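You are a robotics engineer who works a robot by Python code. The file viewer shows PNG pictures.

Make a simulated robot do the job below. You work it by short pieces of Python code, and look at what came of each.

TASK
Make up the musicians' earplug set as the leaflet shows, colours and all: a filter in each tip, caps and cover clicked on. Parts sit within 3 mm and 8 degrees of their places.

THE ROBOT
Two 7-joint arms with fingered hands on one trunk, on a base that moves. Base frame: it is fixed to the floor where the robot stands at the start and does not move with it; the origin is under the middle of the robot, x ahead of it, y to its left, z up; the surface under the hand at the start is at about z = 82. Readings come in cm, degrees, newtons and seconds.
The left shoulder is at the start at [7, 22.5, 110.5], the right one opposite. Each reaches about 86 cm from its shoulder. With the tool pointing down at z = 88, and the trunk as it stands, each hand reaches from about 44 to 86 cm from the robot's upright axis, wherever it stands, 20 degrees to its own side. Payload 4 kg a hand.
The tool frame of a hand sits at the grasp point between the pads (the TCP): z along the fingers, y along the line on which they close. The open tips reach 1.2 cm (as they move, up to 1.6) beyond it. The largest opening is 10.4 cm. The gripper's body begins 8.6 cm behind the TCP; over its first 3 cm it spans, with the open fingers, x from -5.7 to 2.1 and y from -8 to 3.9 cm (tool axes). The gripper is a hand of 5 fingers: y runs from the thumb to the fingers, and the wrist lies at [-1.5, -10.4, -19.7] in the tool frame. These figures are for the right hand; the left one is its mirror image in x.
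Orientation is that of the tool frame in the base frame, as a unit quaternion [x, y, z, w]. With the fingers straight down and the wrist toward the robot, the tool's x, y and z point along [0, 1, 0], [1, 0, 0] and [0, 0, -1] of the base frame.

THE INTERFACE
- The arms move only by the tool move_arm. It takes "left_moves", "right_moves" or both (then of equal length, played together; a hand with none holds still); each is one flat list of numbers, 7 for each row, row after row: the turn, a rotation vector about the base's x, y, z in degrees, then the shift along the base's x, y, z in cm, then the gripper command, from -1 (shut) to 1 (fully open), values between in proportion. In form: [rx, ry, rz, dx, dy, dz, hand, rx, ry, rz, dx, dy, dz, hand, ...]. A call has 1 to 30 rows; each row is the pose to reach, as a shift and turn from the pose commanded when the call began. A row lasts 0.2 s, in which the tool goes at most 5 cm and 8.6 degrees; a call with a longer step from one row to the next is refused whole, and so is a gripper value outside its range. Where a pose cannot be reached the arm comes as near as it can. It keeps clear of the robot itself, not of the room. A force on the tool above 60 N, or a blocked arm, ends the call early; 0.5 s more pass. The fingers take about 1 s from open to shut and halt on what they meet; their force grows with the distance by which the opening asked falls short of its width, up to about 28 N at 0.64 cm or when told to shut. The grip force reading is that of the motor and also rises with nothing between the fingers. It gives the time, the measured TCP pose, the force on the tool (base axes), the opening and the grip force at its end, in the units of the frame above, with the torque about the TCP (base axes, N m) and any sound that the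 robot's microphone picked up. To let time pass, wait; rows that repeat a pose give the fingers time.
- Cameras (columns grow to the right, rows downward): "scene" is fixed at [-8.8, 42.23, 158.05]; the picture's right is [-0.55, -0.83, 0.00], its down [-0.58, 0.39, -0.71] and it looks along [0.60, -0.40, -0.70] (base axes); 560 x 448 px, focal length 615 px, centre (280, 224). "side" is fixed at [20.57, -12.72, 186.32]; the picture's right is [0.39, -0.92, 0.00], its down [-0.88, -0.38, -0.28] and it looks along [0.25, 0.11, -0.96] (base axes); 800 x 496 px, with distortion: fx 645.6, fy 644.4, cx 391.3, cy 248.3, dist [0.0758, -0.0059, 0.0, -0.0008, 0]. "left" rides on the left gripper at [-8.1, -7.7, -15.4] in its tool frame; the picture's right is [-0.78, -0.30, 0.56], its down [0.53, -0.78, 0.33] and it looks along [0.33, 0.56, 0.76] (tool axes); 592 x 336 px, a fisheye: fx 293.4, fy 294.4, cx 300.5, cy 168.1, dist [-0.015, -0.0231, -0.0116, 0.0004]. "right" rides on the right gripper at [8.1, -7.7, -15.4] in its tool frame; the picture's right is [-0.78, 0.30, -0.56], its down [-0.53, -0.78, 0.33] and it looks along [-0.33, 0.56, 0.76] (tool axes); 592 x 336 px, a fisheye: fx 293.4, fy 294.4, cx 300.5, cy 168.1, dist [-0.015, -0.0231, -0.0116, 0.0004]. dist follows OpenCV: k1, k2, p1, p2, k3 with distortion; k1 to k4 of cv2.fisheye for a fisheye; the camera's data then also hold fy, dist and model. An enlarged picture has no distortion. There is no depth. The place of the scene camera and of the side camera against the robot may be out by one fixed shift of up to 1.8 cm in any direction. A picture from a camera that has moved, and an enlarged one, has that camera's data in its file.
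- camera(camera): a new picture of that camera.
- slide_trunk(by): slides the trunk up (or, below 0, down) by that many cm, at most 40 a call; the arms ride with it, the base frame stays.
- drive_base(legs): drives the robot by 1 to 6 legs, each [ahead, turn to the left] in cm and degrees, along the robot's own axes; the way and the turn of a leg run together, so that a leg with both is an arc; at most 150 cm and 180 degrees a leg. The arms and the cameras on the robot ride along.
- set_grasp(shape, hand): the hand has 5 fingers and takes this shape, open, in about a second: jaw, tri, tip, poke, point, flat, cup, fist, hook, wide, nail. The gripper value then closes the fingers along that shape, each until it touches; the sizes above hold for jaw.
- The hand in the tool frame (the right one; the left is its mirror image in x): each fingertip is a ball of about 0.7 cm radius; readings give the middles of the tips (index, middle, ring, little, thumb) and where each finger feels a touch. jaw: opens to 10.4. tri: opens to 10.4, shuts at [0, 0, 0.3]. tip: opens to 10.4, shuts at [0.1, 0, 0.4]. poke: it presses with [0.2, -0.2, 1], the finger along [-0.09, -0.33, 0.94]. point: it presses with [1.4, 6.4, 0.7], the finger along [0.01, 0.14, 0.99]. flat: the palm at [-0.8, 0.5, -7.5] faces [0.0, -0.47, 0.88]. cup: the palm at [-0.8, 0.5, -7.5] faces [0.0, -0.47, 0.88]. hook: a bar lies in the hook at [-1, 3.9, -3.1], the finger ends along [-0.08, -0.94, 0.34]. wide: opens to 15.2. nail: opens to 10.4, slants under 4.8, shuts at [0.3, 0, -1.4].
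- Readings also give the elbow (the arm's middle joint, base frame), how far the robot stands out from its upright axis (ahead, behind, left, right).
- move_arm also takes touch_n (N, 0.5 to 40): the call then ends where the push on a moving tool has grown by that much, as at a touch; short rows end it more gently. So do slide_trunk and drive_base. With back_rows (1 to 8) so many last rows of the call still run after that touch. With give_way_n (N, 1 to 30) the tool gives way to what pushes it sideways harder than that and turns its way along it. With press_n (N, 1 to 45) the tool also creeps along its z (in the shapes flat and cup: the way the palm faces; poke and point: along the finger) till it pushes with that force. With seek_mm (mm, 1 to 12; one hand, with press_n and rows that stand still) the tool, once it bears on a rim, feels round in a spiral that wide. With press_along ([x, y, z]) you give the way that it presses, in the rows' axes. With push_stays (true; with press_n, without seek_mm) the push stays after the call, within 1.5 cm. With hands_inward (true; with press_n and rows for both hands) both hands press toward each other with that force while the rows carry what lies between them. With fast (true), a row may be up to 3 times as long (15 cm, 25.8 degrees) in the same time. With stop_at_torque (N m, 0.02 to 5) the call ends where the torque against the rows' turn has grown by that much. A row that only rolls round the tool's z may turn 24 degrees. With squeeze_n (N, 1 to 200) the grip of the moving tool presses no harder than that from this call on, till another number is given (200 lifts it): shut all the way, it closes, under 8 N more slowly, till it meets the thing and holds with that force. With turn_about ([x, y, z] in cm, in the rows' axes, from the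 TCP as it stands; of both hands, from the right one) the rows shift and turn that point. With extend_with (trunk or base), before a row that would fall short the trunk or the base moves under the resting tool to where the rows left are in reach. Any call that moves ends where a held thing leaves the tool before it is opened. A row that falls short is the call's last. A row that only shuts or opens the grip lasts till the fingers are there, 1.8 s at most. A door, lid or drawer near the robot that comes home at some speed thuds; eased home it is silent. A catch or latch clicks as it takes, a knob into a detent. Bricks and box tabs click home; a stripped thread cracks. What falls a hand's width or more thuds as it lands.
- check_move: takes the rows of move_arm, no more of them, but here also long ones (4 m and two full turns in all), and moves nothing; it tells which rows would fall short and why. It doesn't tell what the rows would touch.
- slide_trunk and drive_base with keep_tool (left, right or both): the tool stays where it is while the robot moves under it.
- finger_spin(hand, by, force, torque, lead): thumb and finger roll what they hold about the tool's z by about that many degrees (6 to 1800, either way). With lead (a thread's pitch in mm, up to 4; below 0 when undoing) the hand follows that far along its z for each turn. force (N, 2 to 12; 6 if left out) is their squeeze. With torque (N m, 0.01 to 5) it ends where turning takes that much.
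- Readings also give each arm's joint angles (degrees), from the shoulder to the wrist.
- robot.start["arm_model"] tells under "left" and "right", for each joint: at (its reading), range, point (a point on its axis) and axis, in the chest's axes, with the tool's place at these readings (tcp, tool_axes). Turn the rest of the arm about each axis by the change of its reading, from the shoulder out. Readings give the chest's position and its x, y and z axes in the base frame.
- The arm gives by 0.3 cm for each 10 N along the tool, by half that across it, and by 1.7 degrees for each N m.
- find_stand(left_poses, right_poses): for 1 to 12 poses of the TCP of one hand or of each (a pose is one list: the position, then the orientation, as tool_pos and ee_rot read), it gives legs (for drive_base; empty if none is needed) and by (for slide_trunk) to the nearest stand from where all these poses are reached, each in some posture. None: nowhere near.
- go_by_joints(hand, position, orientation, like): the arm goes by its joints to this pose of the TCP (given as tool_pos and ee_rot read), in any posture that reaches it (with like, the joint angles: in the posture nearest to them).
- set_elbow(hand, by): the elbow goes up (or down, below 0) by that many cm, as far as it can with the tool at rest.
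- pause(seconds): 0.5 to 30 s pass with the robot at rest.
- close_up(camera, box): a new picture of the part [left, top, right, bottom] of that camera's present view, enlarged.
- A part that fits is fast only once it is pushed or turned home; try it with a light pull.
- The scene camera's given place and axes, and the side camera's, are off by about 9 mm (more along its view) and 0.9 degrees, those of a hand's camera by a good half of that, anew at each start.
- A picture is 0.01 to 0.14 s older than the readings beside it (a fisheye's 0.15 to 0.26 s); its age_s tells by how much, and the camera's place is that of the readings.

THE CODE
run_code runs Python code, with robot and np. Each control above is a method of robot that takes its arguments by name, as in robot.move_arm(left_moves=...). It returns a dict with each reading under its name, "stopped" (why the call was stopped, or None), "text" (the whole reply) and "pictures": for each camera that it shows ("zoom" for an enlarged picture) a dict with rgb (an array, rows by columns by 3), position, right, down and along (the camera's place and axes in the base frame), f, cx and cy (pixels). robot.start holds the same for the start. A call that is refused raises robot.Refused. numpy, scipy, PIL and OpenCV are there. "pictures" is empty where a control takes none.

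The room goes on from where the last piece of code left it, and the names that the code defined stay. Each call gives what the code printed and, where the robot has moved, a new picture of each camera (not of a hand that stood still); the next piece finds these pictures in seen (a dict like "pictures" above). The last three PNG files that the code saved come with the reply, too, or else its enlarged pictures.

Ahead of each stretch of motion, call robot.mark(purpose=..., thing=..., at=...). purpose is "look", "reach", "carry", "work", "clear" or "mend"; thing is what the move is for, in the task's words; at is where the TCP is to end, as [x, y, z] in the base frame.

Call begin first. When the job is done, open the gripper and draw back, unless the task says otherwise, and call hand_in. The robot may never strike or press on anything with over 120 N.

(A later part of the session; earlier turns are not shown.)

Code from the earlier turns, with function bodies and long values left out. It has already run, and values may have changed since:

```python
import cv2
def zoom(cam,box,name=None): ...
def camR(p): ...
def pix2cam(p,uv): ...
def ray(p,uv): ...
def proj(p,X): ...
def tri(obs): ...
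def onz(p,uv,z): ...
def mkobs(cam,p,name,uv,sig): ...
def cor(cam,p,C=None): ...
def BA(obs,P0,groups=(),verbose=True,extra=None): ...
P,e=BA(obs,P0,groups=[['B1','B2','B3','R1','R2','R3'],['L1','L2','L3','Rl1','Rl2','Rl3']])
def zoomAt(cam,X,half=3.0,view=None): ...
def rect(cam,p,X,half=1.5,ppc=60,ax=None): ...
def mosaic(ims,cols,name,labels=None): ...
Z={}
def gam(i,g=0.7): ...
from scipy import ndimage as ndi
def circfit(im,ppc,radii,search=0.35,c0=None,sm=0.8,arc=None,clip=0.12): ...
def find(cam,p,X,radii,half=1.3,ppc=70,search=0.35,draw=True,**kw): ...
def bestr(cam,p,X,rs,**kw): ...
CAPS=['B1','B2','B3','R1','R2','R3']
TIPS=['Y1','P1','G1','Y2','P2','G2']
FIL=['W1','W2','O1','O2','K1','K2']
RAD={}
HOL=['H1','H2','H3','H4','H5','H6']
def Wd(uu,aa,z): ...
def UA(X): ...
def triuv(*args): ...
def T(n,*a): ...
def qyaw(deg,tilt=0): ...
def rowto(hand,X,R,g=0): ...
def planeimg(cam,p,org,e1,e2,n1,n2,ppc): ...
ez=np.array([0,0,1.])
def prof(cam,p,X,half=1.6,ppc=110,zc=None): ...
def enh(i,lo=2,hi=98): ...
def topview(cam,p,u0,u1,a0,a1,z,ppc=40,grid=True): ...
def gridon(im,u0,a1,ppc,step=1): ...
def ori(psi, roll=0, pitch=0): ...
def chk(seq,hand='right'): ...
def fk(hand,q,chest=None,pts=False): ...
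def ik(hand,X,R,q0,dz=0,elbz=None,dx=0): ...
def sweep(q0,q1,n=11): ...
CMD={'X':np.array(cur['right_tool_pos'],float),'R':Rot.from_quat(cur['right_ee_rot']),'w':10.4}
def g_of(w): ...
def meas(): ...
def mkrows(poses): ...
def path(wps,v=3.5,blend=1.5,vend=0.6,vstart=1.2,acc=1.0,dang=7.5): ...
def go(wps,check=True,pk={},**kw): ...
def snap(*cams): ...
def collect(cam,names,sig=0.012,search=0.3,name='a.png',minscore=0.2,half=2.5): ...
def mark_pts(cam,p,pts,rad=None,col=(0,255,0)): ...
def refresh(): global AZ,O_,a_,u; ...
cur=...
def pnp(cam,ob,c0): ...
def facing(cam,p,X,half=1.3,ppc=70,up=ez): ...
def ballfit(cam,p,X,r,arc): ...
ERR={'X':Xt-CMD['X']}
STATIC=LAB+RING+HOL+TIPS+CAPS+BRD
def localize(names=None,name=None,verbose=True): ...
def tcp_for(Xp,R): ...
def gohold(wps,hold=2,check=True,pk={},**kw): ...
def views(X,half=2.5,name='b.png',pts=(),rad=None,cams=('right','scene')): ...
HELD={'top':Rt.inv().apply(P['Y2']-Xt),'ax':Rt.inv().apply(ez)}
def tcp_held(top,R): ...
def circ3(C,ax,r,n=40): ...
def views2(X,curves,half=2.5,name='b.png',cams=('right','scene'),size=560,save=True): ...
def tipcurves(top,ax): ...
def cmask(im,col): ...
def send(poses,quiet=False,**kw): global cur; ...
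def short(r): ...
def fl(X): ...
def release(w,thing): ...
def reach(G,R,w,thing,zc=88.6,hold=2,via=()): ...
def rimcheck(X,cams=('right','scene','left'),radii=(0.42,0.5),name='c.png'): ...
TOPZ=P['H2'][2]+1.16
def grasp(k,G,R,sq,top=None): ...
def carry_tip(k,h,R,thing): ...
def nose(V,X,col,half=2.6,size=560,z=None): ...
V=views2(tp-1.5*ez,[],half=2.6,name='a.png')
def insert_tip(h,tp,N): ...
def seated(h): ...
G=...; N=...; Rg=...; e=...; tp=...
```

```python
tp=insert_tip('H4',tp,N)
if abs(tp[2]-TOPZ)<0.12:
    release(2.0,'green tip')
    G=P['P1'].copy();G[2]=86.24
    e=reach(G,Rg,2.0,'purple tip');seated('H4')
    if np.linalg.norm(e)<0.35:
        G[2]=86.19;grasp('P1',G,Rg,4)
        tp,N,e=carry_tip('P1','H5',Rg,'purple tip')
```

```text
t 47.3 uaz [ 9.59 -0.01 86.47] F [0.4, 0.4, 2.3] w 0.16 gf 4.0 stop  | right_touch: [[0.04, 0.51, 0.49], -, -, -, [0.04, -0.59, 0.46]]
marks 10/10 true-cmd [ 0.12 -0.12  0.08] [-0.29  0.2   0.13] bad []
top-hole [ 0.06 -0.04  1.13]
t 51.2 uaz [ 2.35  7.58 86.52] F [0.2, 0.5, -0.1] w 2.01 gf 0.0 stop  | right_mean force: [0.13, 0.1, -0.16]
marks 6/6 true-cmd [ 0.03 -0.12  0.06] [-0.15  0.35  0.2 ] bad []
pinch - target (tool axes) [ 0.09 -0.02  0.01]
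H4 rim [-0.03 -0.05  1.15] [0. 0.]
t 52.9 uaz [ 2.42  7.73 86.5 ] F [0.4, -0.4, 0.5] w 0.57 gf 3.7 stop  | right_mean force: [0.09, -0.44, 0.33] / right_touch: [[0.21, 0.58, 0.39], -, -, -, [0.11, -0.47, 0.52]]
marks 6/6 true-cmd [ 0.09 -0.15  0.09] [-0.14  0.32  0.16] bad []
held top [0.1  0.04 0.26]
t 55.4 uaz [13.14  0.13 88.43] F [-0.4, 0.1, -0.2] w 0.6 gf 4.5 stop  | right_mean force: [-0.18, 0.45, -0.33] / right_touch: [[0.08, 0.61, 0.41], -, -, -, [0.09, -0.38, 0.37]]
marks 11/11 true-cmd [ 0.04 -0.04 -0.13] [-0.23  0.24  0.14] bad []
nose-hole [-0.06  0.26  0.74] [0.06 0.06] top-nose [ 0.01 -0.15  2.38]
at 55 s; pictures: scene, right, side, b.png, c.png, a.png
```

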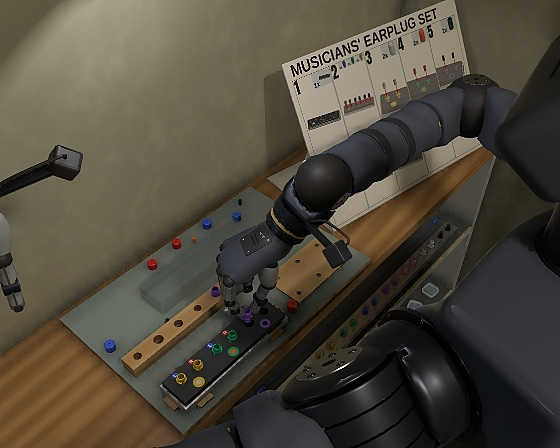

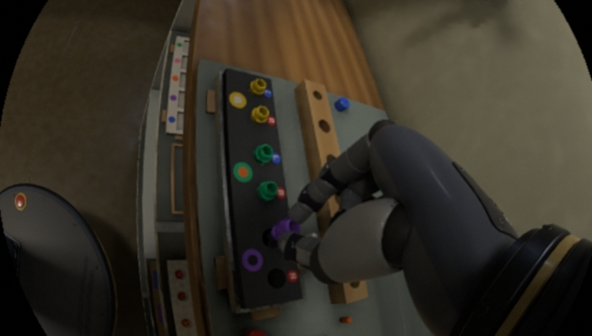

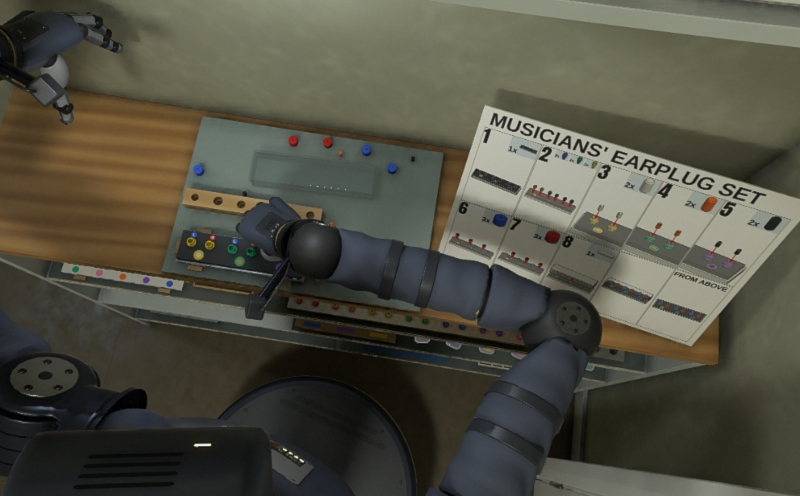

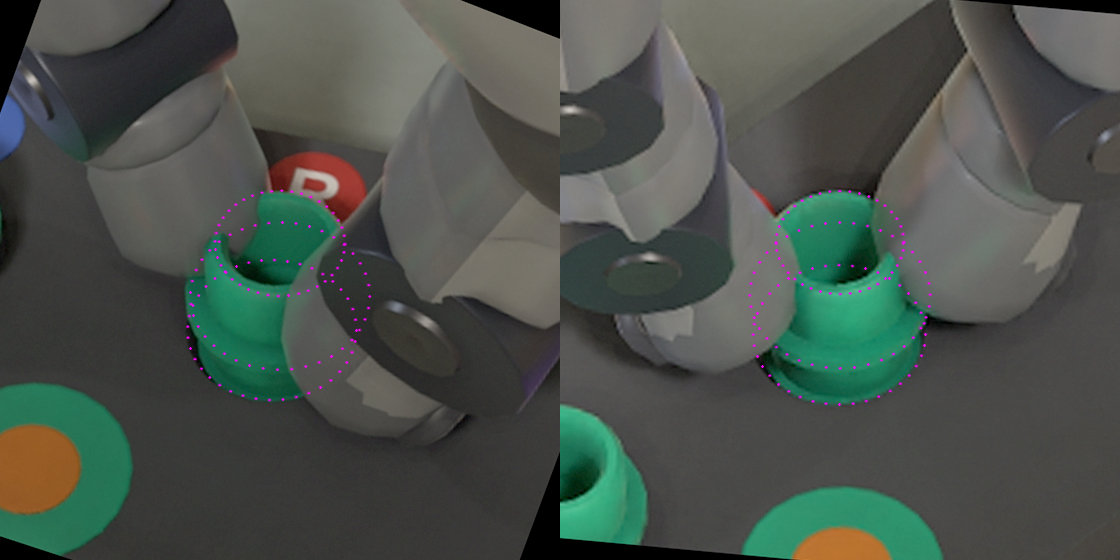

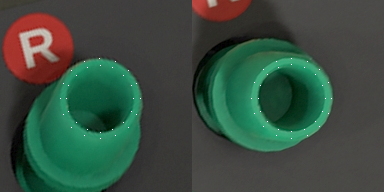

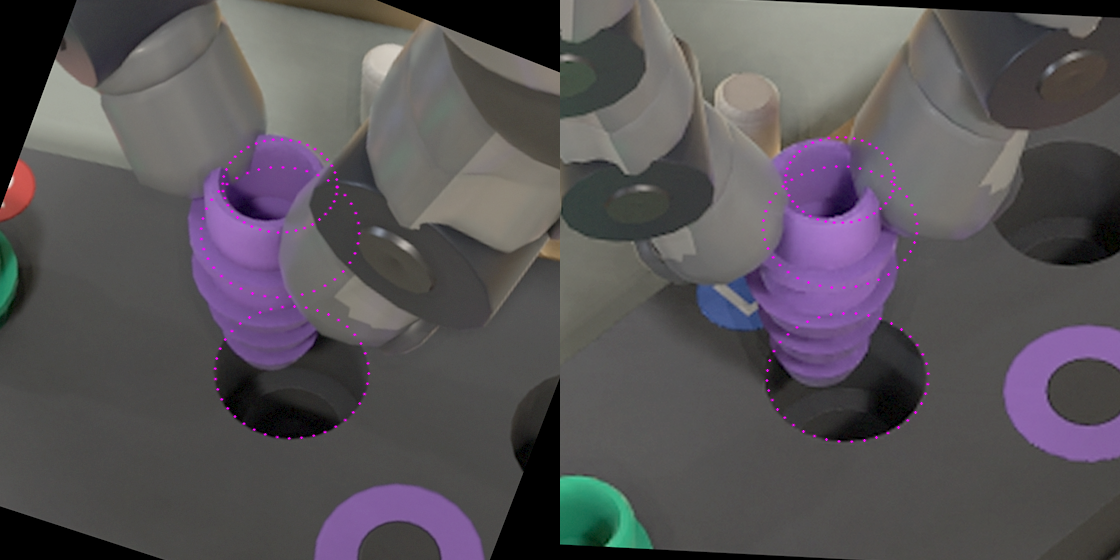

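```python
def heldtop(V,tp,radii=(0.42,0.5),name='c.png'):
    Xs=[];ims=[]
    for c,p in V.items():
        Xw,uv,s,v=find(c,p,tp,list(radii),half=1.2,ppc=80,search=0.25);Xs.append(Xw);ims.append(v)
    if name: mosaic(ims,len(ims),name)
    print('rim shift',[np.round(x-tp,2) for x in Xs])
    t=np.mean(Xs,0) if np.linalg.norm(Xs[0]-Xs[1])<0.15 else tp
    Xt,Rt=ERR['T'];HELD['top']=Rt.inv().apply(t-Xt);return t
def carry_tip(k,h,R,thing):
    top=P[h].copy();top[2]=P[k][2]+2.3
    Xh=tcp_held(top,R)
    robot.mark(purpose='carry',thing=thing,at=fl(Xh-[0,0,2.3]))
    gohold([(CMD['X']+[0,0,3.7],CMD['R'],0,1.5),(Xh+[0,0,1.4],R,0),(Xh,R,0)],pk=dict(vstart=0.5,vend=0.4,acc=0.7,blend=1.2))
    Xt,Rt=localize()
    tp=Xt+Rt.apply(HELD['top']);ax=Rt.apply(HELD['ax'])
    V=views2(tp-1.5*ez,tipcurves(tp,ax)+[circ3(P[h],ez,RAD[h][0])],half=2.6,name='a.png')
    N,e,ims=nose(V,tp-1.5*ez,k[0]);tp=heldtop(V,tp,name=None);print('nose-hole',N-P[h],np.round(e,3),'top-nose',tp-N)
    return tp,N,e
V=views2(tp-1.5*ez,[],half=2.6,name='a.png');tp=heldtop(V,tp,name=None);print(tp-N)
tp=insert_tip('H5',tp,N)
if abs(tp[2]-TOPZ)<0.12:
    release(2.0,'purple tip')
    G=P['P2'].copy();G[2]=86.26
    e=reach(G,Rg,2.0,'purple tip');seated('H5')
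    if np.linalg.norm(e)<0.35:
        G[2]=86.19;grasp('P2',G,Rg,4)
        tp,N,e=carry_tip('P2','H6',Rg,'purple tip')
```

```text
rim shift [array([-0.01,  0.12,  0.  ]), array([0.06, 0.16, 0.  ])]
[ 0.04 -0.01  2.38]
t 57.1 uaz [13.36  0.09 86.37] F [0.1, 0.0, -0.3] w 0.6 gf 4.3 stop  | right_touch: [[0.11, 0.65, 0.47], -, -, -, [0.13, -0.44, 0.37]]
marks 10/10 true-cmd [ 0.07 -0.08  0.07] [-0.27  0.25  0.15] bad []
top-hole [ 0.04 -0.04  1.2 ]
t 60.9 uaz [13.72  7.53 86.46] F [0.5, 0.1, -0.6] w 1.96 gf 0.0 stop  | right_mean force: [0.01, -0.09, -0.15]
marks 11/12 true-cmd [-0.01 -0.06  0.03] [-0.11  0.23  0.24] bad [('B1', 0.03)]
pinch - target (tool axes) [0.09 0.   0.04]
H5 rim [ 0.04 -0.03  1.14] [0.01 0.01]
t 62.4 uaz [13.75  7.88 86.44] F [-0.1, 0.5, -0.4] w 0.64 gf 4.0 stop  | right_mean force: [-0.17, -0.35, 0.18] / right_touch: [[0.16, 0.47, 0.54], -, -, -, [-0.02, -0.54, 0.4]]
marks 11/12 true-cmd [ 0.07 -0.08  0.02] [-0.11  0.09  0.23] bad [('B1', 0.03)]
held top [0.12 0.02 0.22]
t 64.7 uaz [16.18 -0.02 88.54] F [0.3, 0.0, 0.6] w 0.72 gf 4.1 stop  | right_mean force: [0.0, 0.12, -0.3] / right_touch: [[0.12, 0.48, 0.42], -, -, -, [0.04, -0.56, 0.42]]
marks 10/10 true-cmd [-0.05 -0.1  -0.15] [-0.15  0.41  0.25] bad []
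rim shift [array([-0.06, -0.  ,  0.  ]), array([-0.04, -0.03,  0.  ])]
nose-hole [-0.36 -0.06  0.88] [0.05 0.05] top-nose [0.18 0.02 2.38]
at 65 s; pictures: scene, right, side, b.png, c.png, a.png
```

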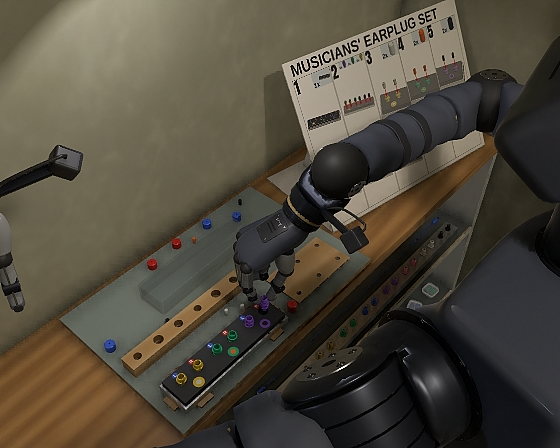

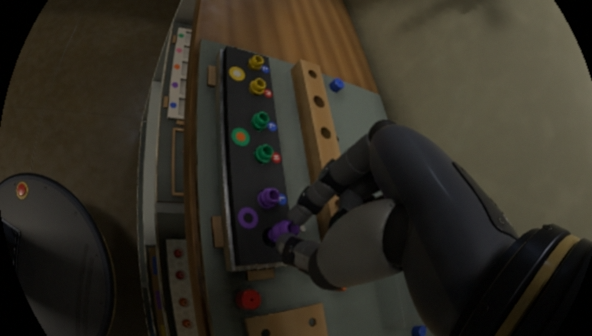

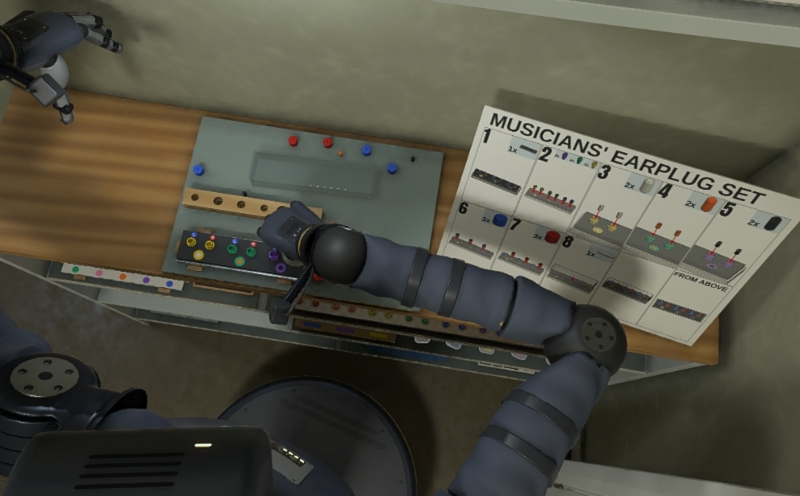

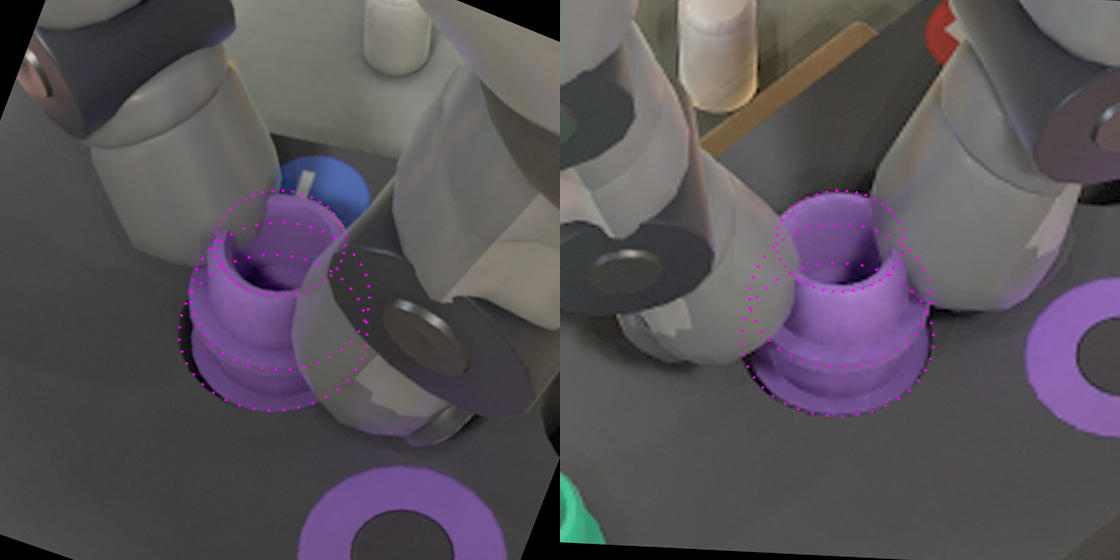

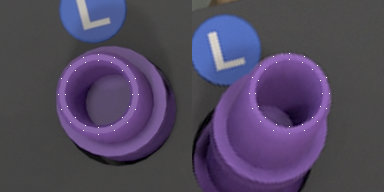

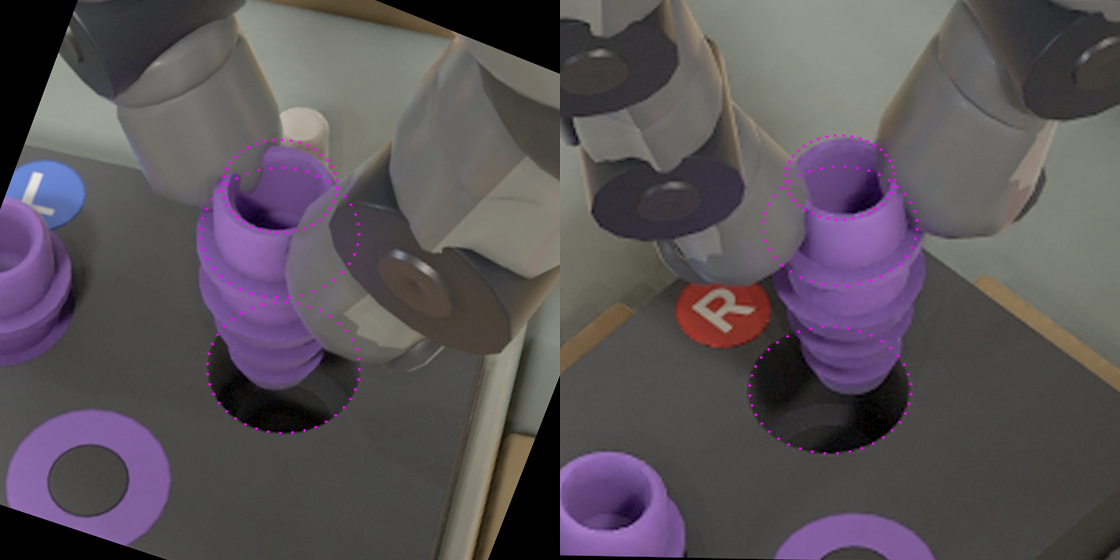

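```python
tp=insert_tip('H6',tp,N)
for h in HOL[:5]: seated(h)
# rack and tray edges near the filters, seen from the fixed cameras
ims=[]
for c in ('scene','side','right'):
    p=zoomAt(c,Wd(6,9,85.15),5);ims.append(gridon(gam(topview(c,p,2,10,5,13,85.15,50)),2,13,50))
mosaic(ims,3,'a.png');
for k in FIL+CAPS: print(k,UA(P[k]))
```

```text
t 66.9 uaz [16.11  0.27 86.62] F [0.0, 0.5, 1.6] w 0.55 gf 3.8 stop stopped in row 8 (right hand): the force on the tool changed by as much as was asked; the  | right_touch: [[0.12, 0.41, 0.54], -, -, -, [0.1, -0.76, 0.46]]
marks 11/11 true-cmd [ 0.06 -0.06  0.04] [-0.17  0.26  0.21] bad []
top-hole [0.16 0.07 1.28]
H1 rim [0.09 0.   1.12] [0.02 0.02 0.01]
H2 rim [0.02 0.03 1.12] [0.02 0.02 0.01]
H3 rim [-0.03 -0.    1.12] [0.02 0.02 0.01]
H4 rim [-0.03 -0.04  1.13] [0.01 0.02 0.01]
H5 rim [ 0.06 -0.    1.11] [0.01 0.01]
W1 [13.07  4.82 84.21]
W2 [15.36  3.66 84.21]
O1 [21.06  7.16 84.21]
O2 [20.24 19.72 84.21]
K1 [ 5.95 10.05 84.21]
K2 [32.45 20.76 84.21]
B1 [-2.47 12.9  84.3 ]
B2 [24.46 21.07 84.3 ]
B3 [29.25 18.51 84.3 ]
R1 [11.91 20.72 84.3 ]
R2 [17.72 21.38 84.3 ]
R3 [20.57 -1.85 84.3 ]
at 67 s; pictures: scene, right, side, b.png, c.png, a.png
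```

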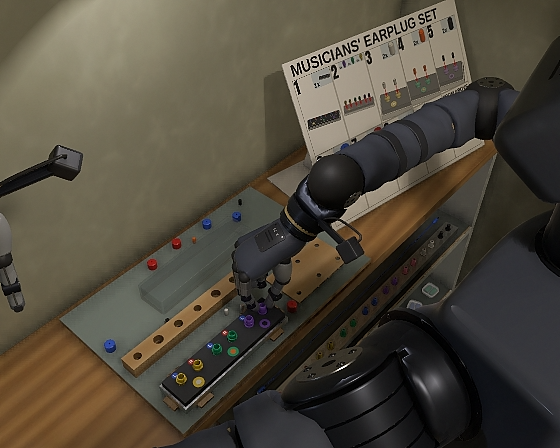

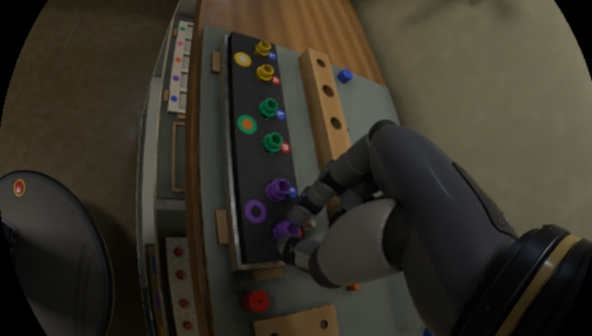

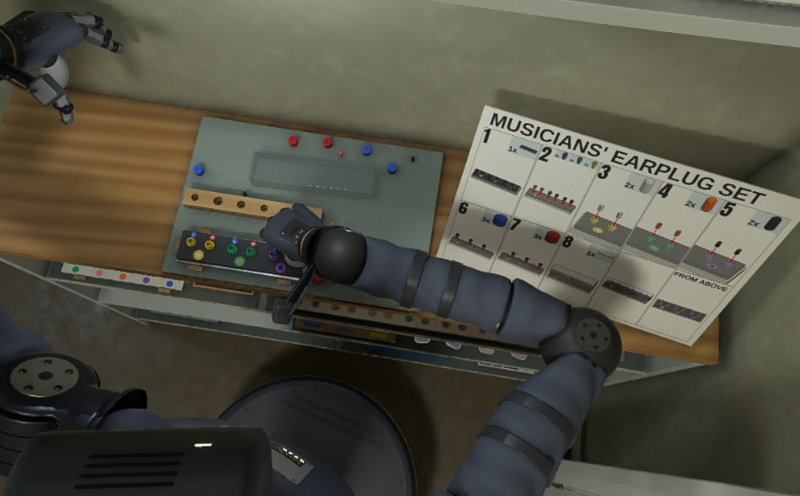

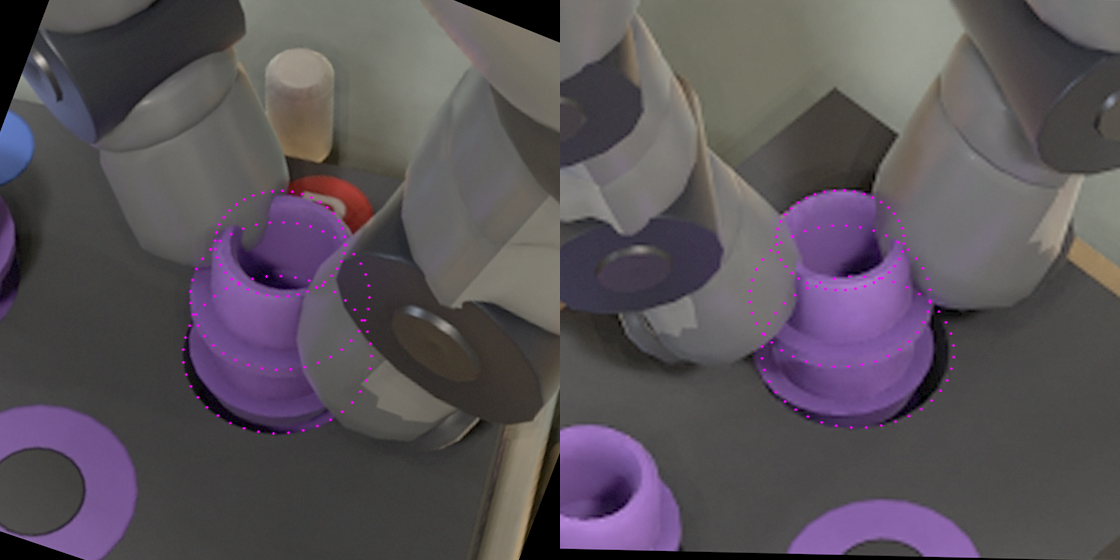

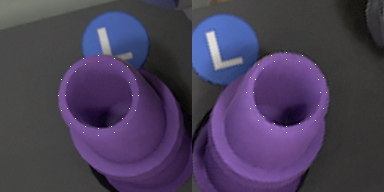

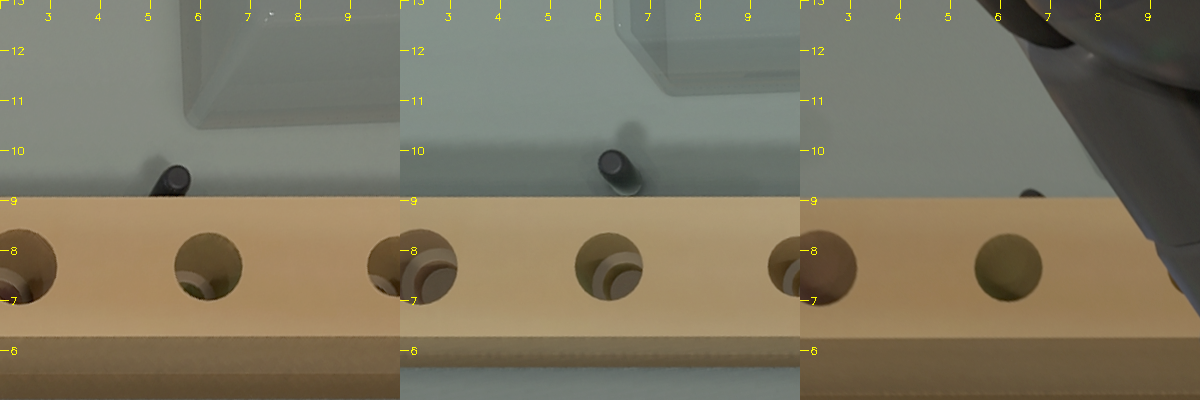

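```python
X0=CMD['X'].copy();R=CMD['R'];d=np.array([-0.16,-0.07,0])
robot.mark(purpose='carry',thing='purple tip',at=fl(X0+d-[0,0,0.15]))
send([(X0+d,R,0),(X0+d-[0,0,0.08],R,0),(X0+d-[0,0,0.16],R,0),(X0+d-[0,0,0.22],R,0)],touch_n=2.5)
Xt,Rt=localize();tp=Xt+Rt.apply(HELD['top']);print('top-hole',tp-P['H6'])
views2(tp-0.5*ez,tipcurves(tp,ez)+[circ3(P['H6'],ez,RAD['H6'][0])],half=2.2,name='b.png')
ims=[]
for z in (83.02,83.5):
  for c,p in (('side',Z['side','W2']),('scene',Z['scene','W2']),('left',Z['left','W2'])):
    ims.append(gridon(gam(topview(c,p,12.5,18,1,6,z,70)),12.5,6,70))
mosaic(ims,3,'a.png');
```

```text
t 68.2 uaz [16.17  0.12 86.44] F [-0.6, -0.7, 2.7] w 0.4 gf 4.2 stop  | right_touch: [[0.09, 0.51, 0.45], -, -, -, [0.0, -0.62, 0.48]]
marks 11/11 true-cmd [ 0.05 -0.05  0.13] [-0.15  0.23  0.2 ] bad []
top-hole [-0.01  0.01  1.15]
at 68 s; pictures: scene, side, b.png, a.png
```

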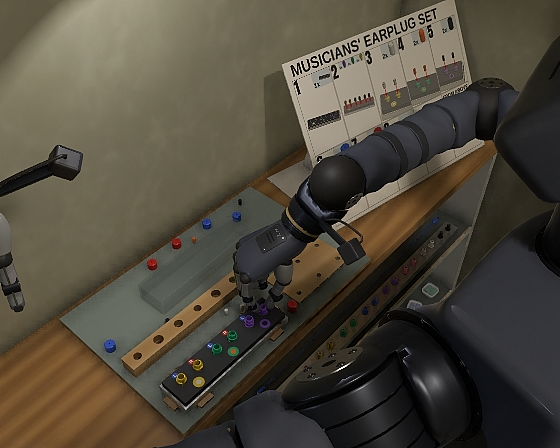

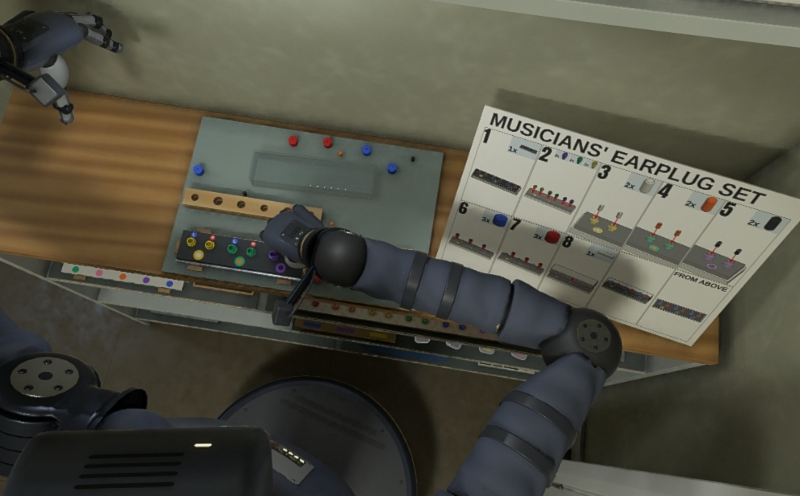

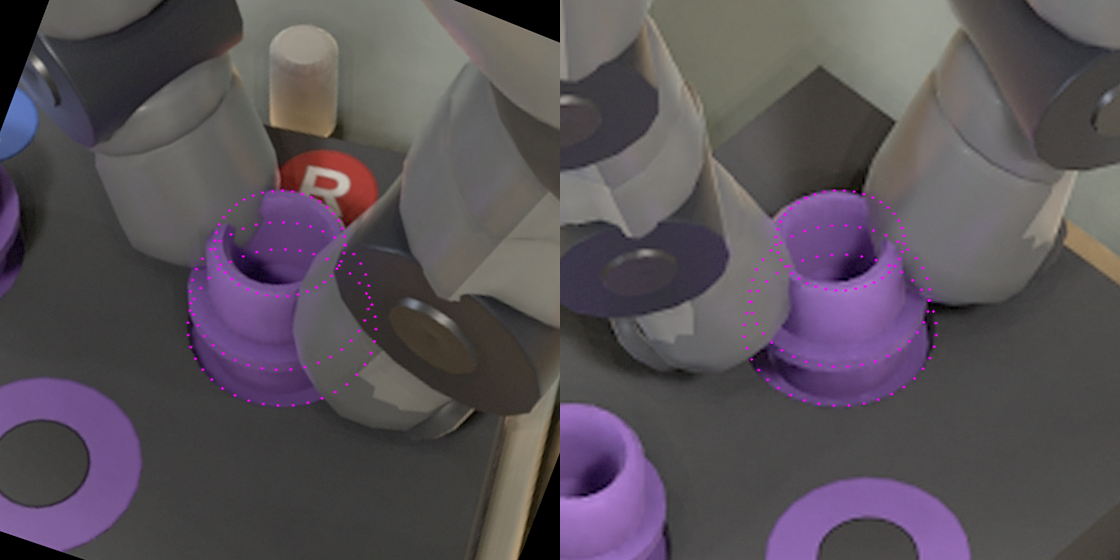

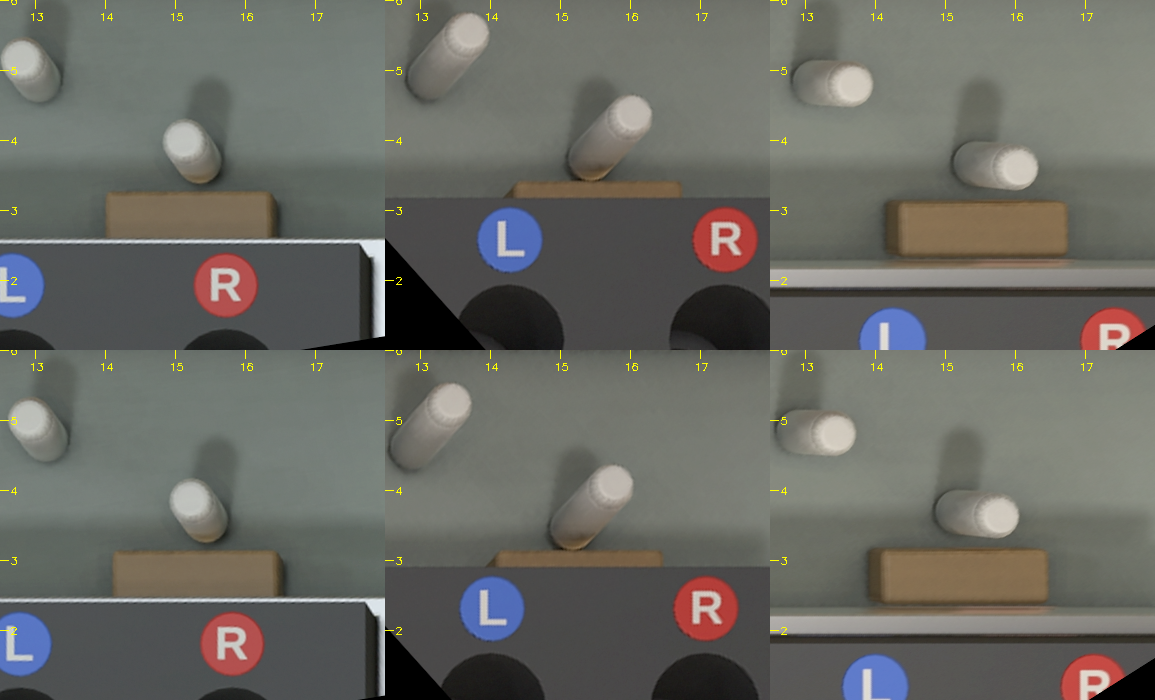

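```python
for h in HOL[:5]:
    k='T'+h[1]
    if k in STATIC: STATIC.remove(k)
STATIC=[k for k in STATIC if k not in TIPS+HOL+['T2']]
release(1.6,'purple tip')
Rf=ori(93,0,2)
G=P['W1'].copy();G[2]=84.05
e=reach(G,Rf,1.6,'white filter',zc=88.3)
for h in HOL: seated(h)
def filcurves(top,ax): return [circ3(top,ax,0.22,24),circ3(top-1.1*ax,ax,0.31,24)]
V=views2(G,filcurves(P['W1'],ez),half=2.2)
```

```text
t 71.8 uaz [13.03  4.74 84.32] F [0.4, -0.9, 2.8] w 1.82 gf 0.1 stop  | right_mean force: [0.74, -0.27, 1.49] / right_touch: [-, -, -, -, [0.33, -1.87, 1.24]]
marks 10/10 true-cmd [ 0.08 -0.08  0.09] [-0.17  0.08  0.1 ] bad []
pinch - target (tool axes) [-0.02 -0.04  0.04]
H1 rim [ 0.08 -0.    1.13] [0.03 0.02 0.01]
H2 rim [0.02 0.02 1.12] [0.03 0.02 0.01]
H3 rim [-0.04 -0.01  1.12] [0.02 0.02 0.01]
H4 rim [-0.03 -0.05  1.12] [0.01 0.01 0.01]
H5 rim [ 0.04 -0.02  1.13] [0.01 0.01]
H6 rim [-0.05 -0.    1.13] [0.01 0.01]
at 72 s; pictures: scene, right, side, c.png, b.png
```

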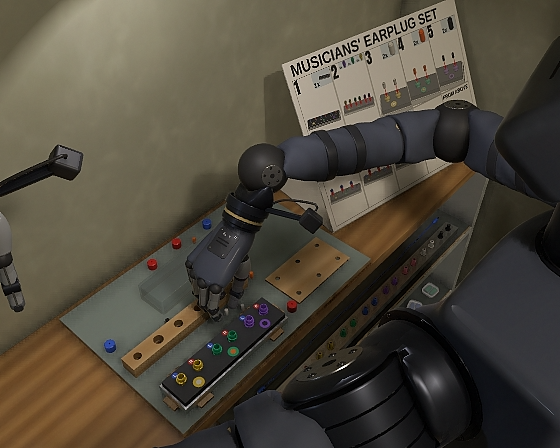

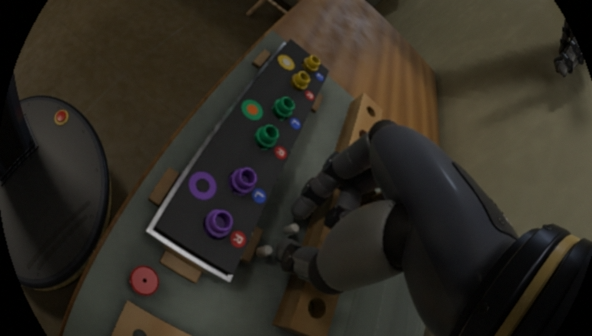

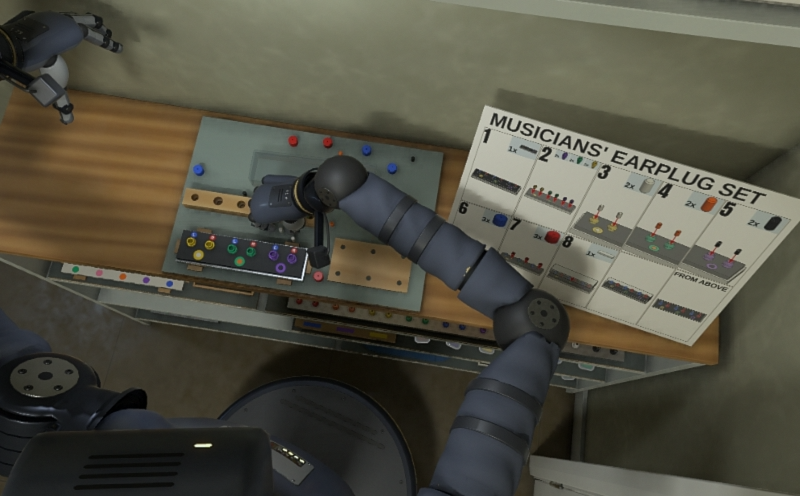

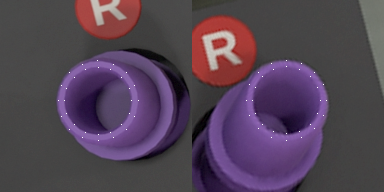

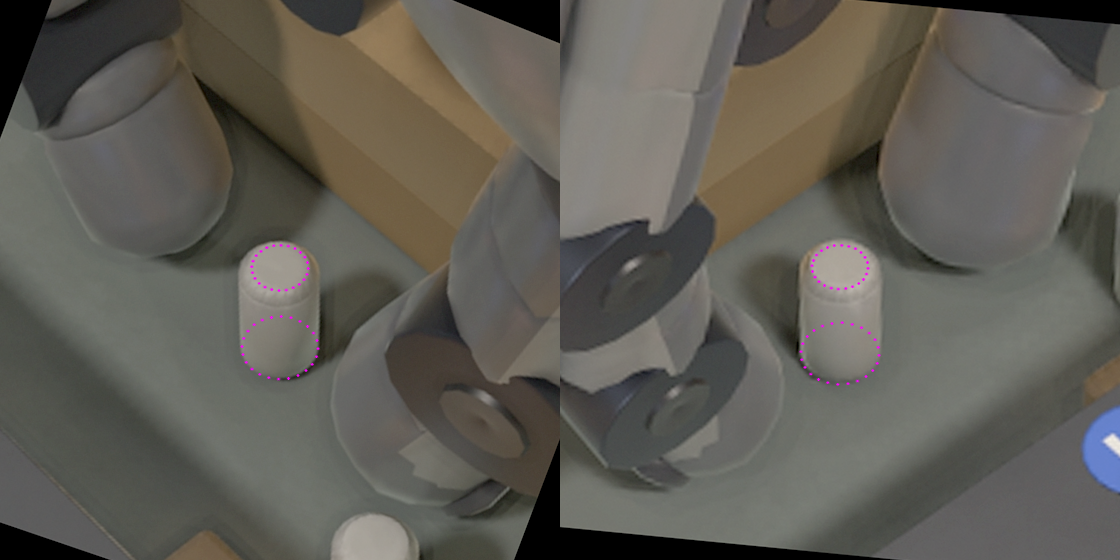

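```python
from scipy.optimize import minimize
def revfit(V,top0,ax0,model,zsig=0.06,xysig=0.15,tsig=6.0,name='a.png',half=1.9,size=520,extra=(),clip=0.05,occ=None):
    """fit a body of revolution. model: list of ('ring',depth,r,side) side: 0 all,+1 near half,-1 far half; ('side',d0,d1,r)"""
    Xc=top0-0.5*ax0;ppc=size/2/half;D=[]
    for c,p in V.items():
        q=cor(c,p);o=q['position'];d=Xc-o;d/=np.linalg.norm(d)
        im,e1,e2=facing(c,p,Xc,half,ppc);I=np.sqrt(im.astype(np.float32)/255.)
        g=[[np.stack([ndi.gaussian_filter(I[...,k],s,order=od) for k in range(3)],-1)*s for od in ((0,1),(1,0))] for s in (3.0,1.3)]
        D.append((o,d,e1,e2,im,g))
    n=D[0][4].shape[0]
    def geom(x,o):
        top=top0+x[:3];ax=ax0+np.array([x[3],x[4],0]);ax/=np.linalg.norm(ax)
        v=o-top;v-=(v@ax)*ax;v/=np.linalg.norm(v);s=np.cross(ax,v);Pn=[];Tn=[]
        for m in model:
            if m[0]=='ring':
                k=int(60*m[2]/0.5*(1 if m[3]==0 else 0.5))+6
                t=np.linspace(0,2*np.pi,k,endpoint=False) if m[3]==0 else np.linspace(-1.45,1.45,k)+(0 if m[3]>0 else np.pi)
                t=t[:,None];Pn.append(top-m[1]*ax+m[2]*(np.cos(t)*v+np.sin(t)*s));Tn.append(-np.sin(t)*v+np.cos(t)*s)
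            else:
                h=np.linspace(m[1],m[2],18)[:,None]
                for sg in (1,-1): Pn.append(top-h*ax+sg*m[3]*s);Tn.append(np.tile(ax,(18,1)))
        return np.vstack(Pn),np.vstack(Tn)
    def to2(Pn,o,d,e1,e2):
        v=Pn-o;v=o+v*(((Xc-o)@d)/(v@d))[:,None]-Xc;return np.c_[v@e1,v@e2]*ppc+(n-1)/2
    def score(x,lv):
        S=0
        for o,d,e1,e2,im,g in D:
            Pn,Tn=geom(x,o);A=to2(Pn,o,d,e1,e2);B=to2(Pn+0.01*Tn,o,d,e1,e2)-A;B/=np.linalg.norm(B,axis=1,keepdims=True)
            X_,Y_=A[None,:,0].astype(np.float32),A[None,:,1].astype(np.float32)
            a=cv2.remap(g[lv][0],X_,Y_,cv2.INTER_LINEAR)[0]*B[:,1:2]-cv2.remap(g[lv][1],X_,Y_,cv2.INTER_LINEAR)[0]*B[:,0:1]
            S+=np.sqrt(np.minimum(np.linalg.norm(a,axis=1),clip)/clip).mean()
        pr=(x[0]**2+x[1]**2)/xysig**2+x[2]**2/zsig**2+(x[3]**2+x[4]**2)/np.radians(tsig)**2
        return -S/len(D)+0.004*pr
    rng=np.random.default_rng(0);sd=np.array([0.1,0.1,0.03,0.08,0.08]);C=np.vstack([np.zeros(5),rng.normal(size=(900,5))*sd])
    sc=np.array([score(x,0) for x in C]);best=None
    for x in C[np.argsort(sc)[:6]]:
        for lv,st in ((0,0.4),(1,0.12)):
            x=minimize(score,x,args=(lv,),method='Nelder-Mead',options=dict(initial_simplex=np.vstack([x,x+np.diag(sd*st)]),xatol=1e-3,fatol=1e-4,maxfev=300)).x
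        s=score(x,1)
        if best is None or s<best[0]: best=(s,x)
    x=best[1];ims=[]
    for o,d,e1,e2,im,g in D:
        v=gam(im,0.55).copy()
        for a,b in to2(geom(x,o)[0],o,d,e1,e2)[::2]: cv2.circle(v,(int(round(a*4)),int(round(b*4))),3,(255,0,255),-1,cv2.LINE_AA,2)
        for cv_ in extra:
            for a,b in to2(cv_,o,d,e1,e2): cv2.circle(v,(int(round(a*4)),int(round(b*4))),3,(0,255,255),-1,cv2.LINE_AA,2)
        ims.append(v)
    if name: mosaic(ims,len(ims),name)
    ax=ax0+np.array([x[3],x[4],0]);ax/=np.linalg.norm(ax)
    print('fit shift',x[:3],'tilt xy deg',np.degrees(np.arcsin(ax[:2])),'score %.2f'%-best[0])
    return top0+x[:3],ax
FM=[('ring',0.0,0.235,0),('side',0.12,1.05,0.315),('ring',1.05,0.315,1),('ring',0.1,0.31,-1)]
t_,ax=revfit(V,P['W1'].copy(),ez.copy(),FM,name='a.png')
G[2]=84.08
grasp('W1',G,Rf,4)
V=views2(G,[],half=2.2,name='b.png')
t_,ax=revfit(V,P['W1'].copy(),ez.copy(),FM,name='b.png')
```

```text
fit shift [ 0.   -0.    0.02] tilt xy deg [1.24 0.24] score 0.88
t 73.5 uaz [13.02  4.75 84.29] F [0.2, -0.1, -0.5] w 0.0 gf 4.6 stop  | right_mean force: [-0.03, -0.07, 0.5]
marks 10/10 true-cmd [ 0.14 -0.08 -0.02] [-0.16  0.06  0.07] bad []
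held top [0.1  0.05 0.08]
fit shift [0.06 0.08 0.01] tilt xy deg [ 1.64 -5.8 ] score 0.42
at 73 s; pictures: scene, right, side, a.png, b.png
```

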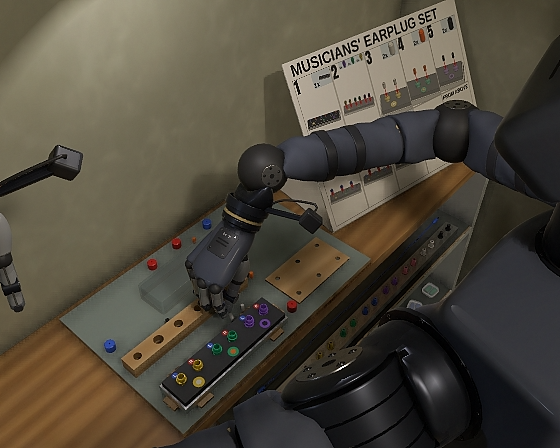

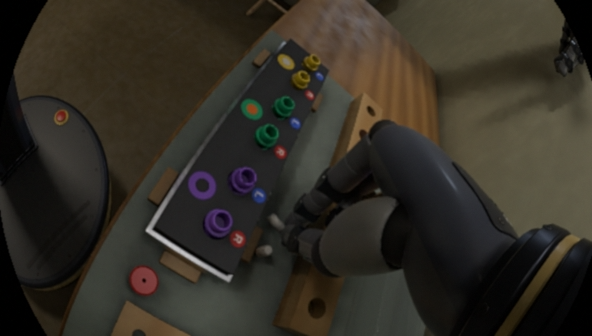

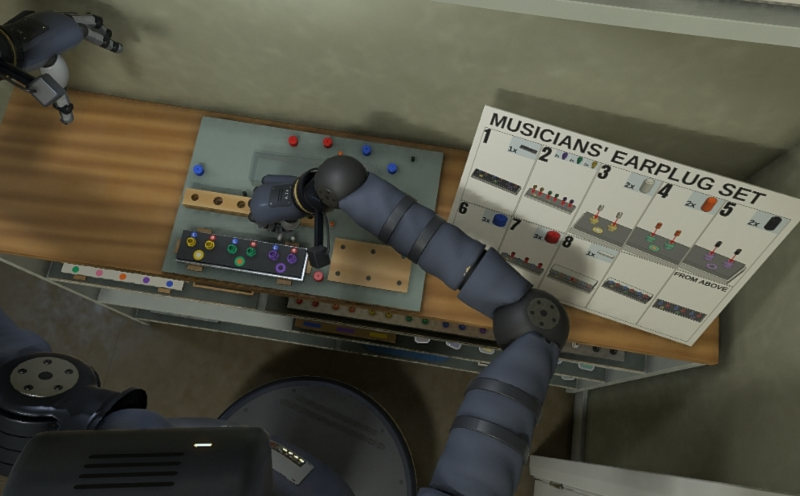

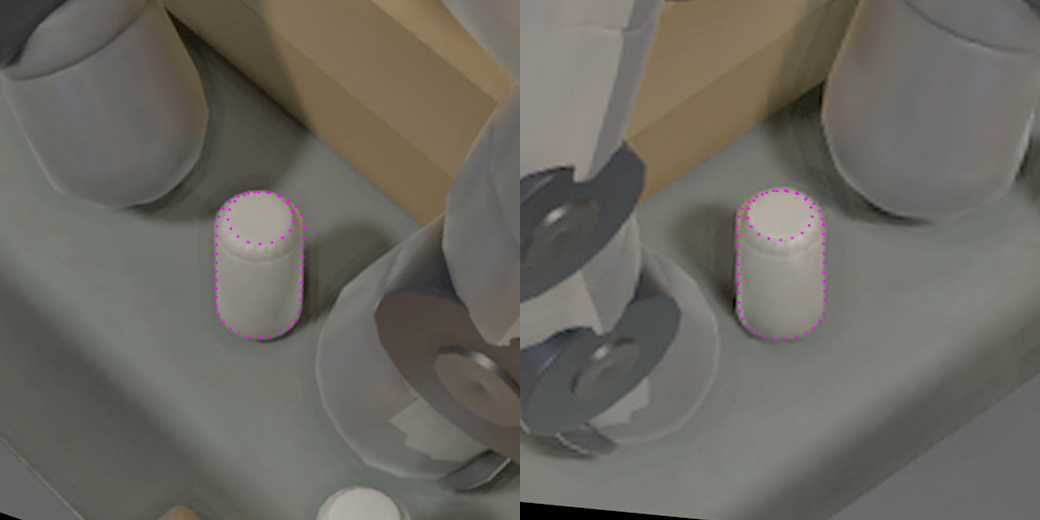

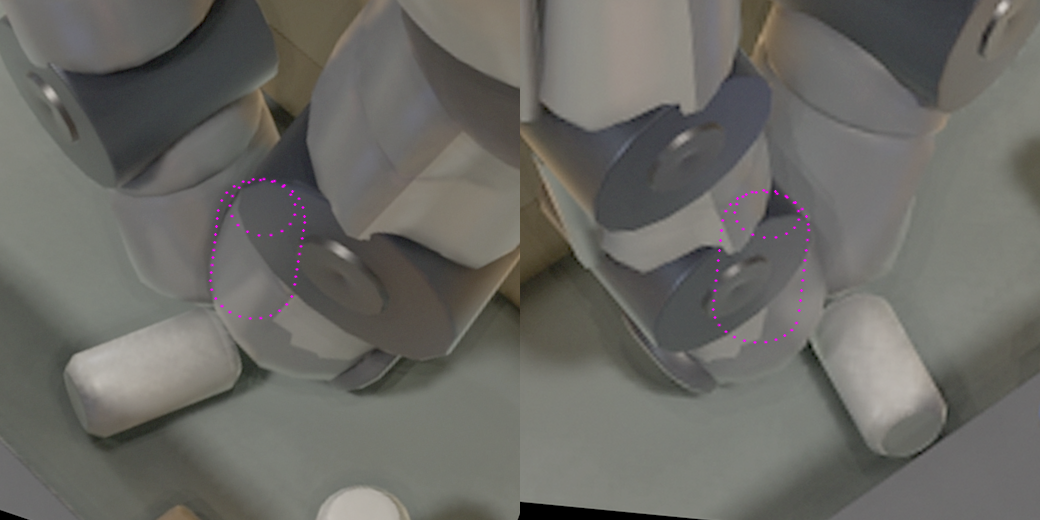

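```python
print(cur['text'])
Xt,Rt=ERR['T'];ft=np.array(cur['right_fingertips'])
pts=[Xt+Rt.apply(ft[0]),Xt+Rt.apply(ft[4])]
views(G,2.2,'a.png',pts,0.7)
MAT=83.06
ims=[]
for c in ('right','scene','left','side'):
    p=zoomAt(c,Wd(13,4,MAT+0.31),3);ims.append(gridon(gam(topview(c,p,10.5,16,1.5,7,MAT+0.31,90)),10.5,7,90))
mosaic(ims,2,'b.png');
```

```text
time: 73.5
left_tool_pos: [45.87, 42.1, 106.03]
left_ee_rot: [0.707, 0.708, 0.0, 0.0]
left_force: [1.0, 0.2, 0.7]
left_mean force: [0.06, 0.22, 0.16]
left_moment: [-0.01, -0.01, 0.0]
left_grip_width: 10.36
left_grasp_force: 0.1
left_shape: jaw
left_fingertips: [[-0.52, 5.78, 0.3], [1.16, 5.9, 0.38], [2.83, 6.01, -0.07], [4.23, 5.69, -1.87], [-0.06, -5.87, 0.19]]
left_joint angles: [40.4, 70.0, 1.0, 113.8, 73.2, -102.0, 22.5]
left_elbow: [15.59, 53.7, 103.6]
right_tool_pos: [42.07, 16.1, 84.29]
right_ee_rot: [-0.151, 0.988, 0.016, -0.004]
right_force: [0.2, -0.1, -0.5]
right_mean force: [-0.03, -0.07, 0.5]
right_moment: [0.03, -0.01, 0.01]
right_grip_width: 0.0
right_grasp_force: 4.6
right_shape: tip
right_fingertips: [[0.13, 0.55, 0.43], [-0.93, -0.35, -5.07], [-2.6, -0.72, -5.9], [-3.58, -0.6, -6.53], [0.08, -0.39, 0.27]]
right_joint angles: [76.1, 6.2, -85.7, 85.7, 96.9, -58.1, -34.2]
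right_elbow: [39.04, -23.99, 103.25]
right joints allow a turn about the tool's z of: [150.0, -70.0]
trunk travel left (down, up): [-60.4, 33.6]
robot x, y, heading: [0.07, 0.07, 0.2]
stands out: [53.4, 27.0, 61.0, 30.8]
chest position: [0.02, -0.13, 110.81]
chest axes: [[1.0, 0.0, -0.0001], [0.0, 1.0, -0.0002], [0.0001, 0.0002, 1.0]]
at 73 s; pictures: a.png, b.png
```

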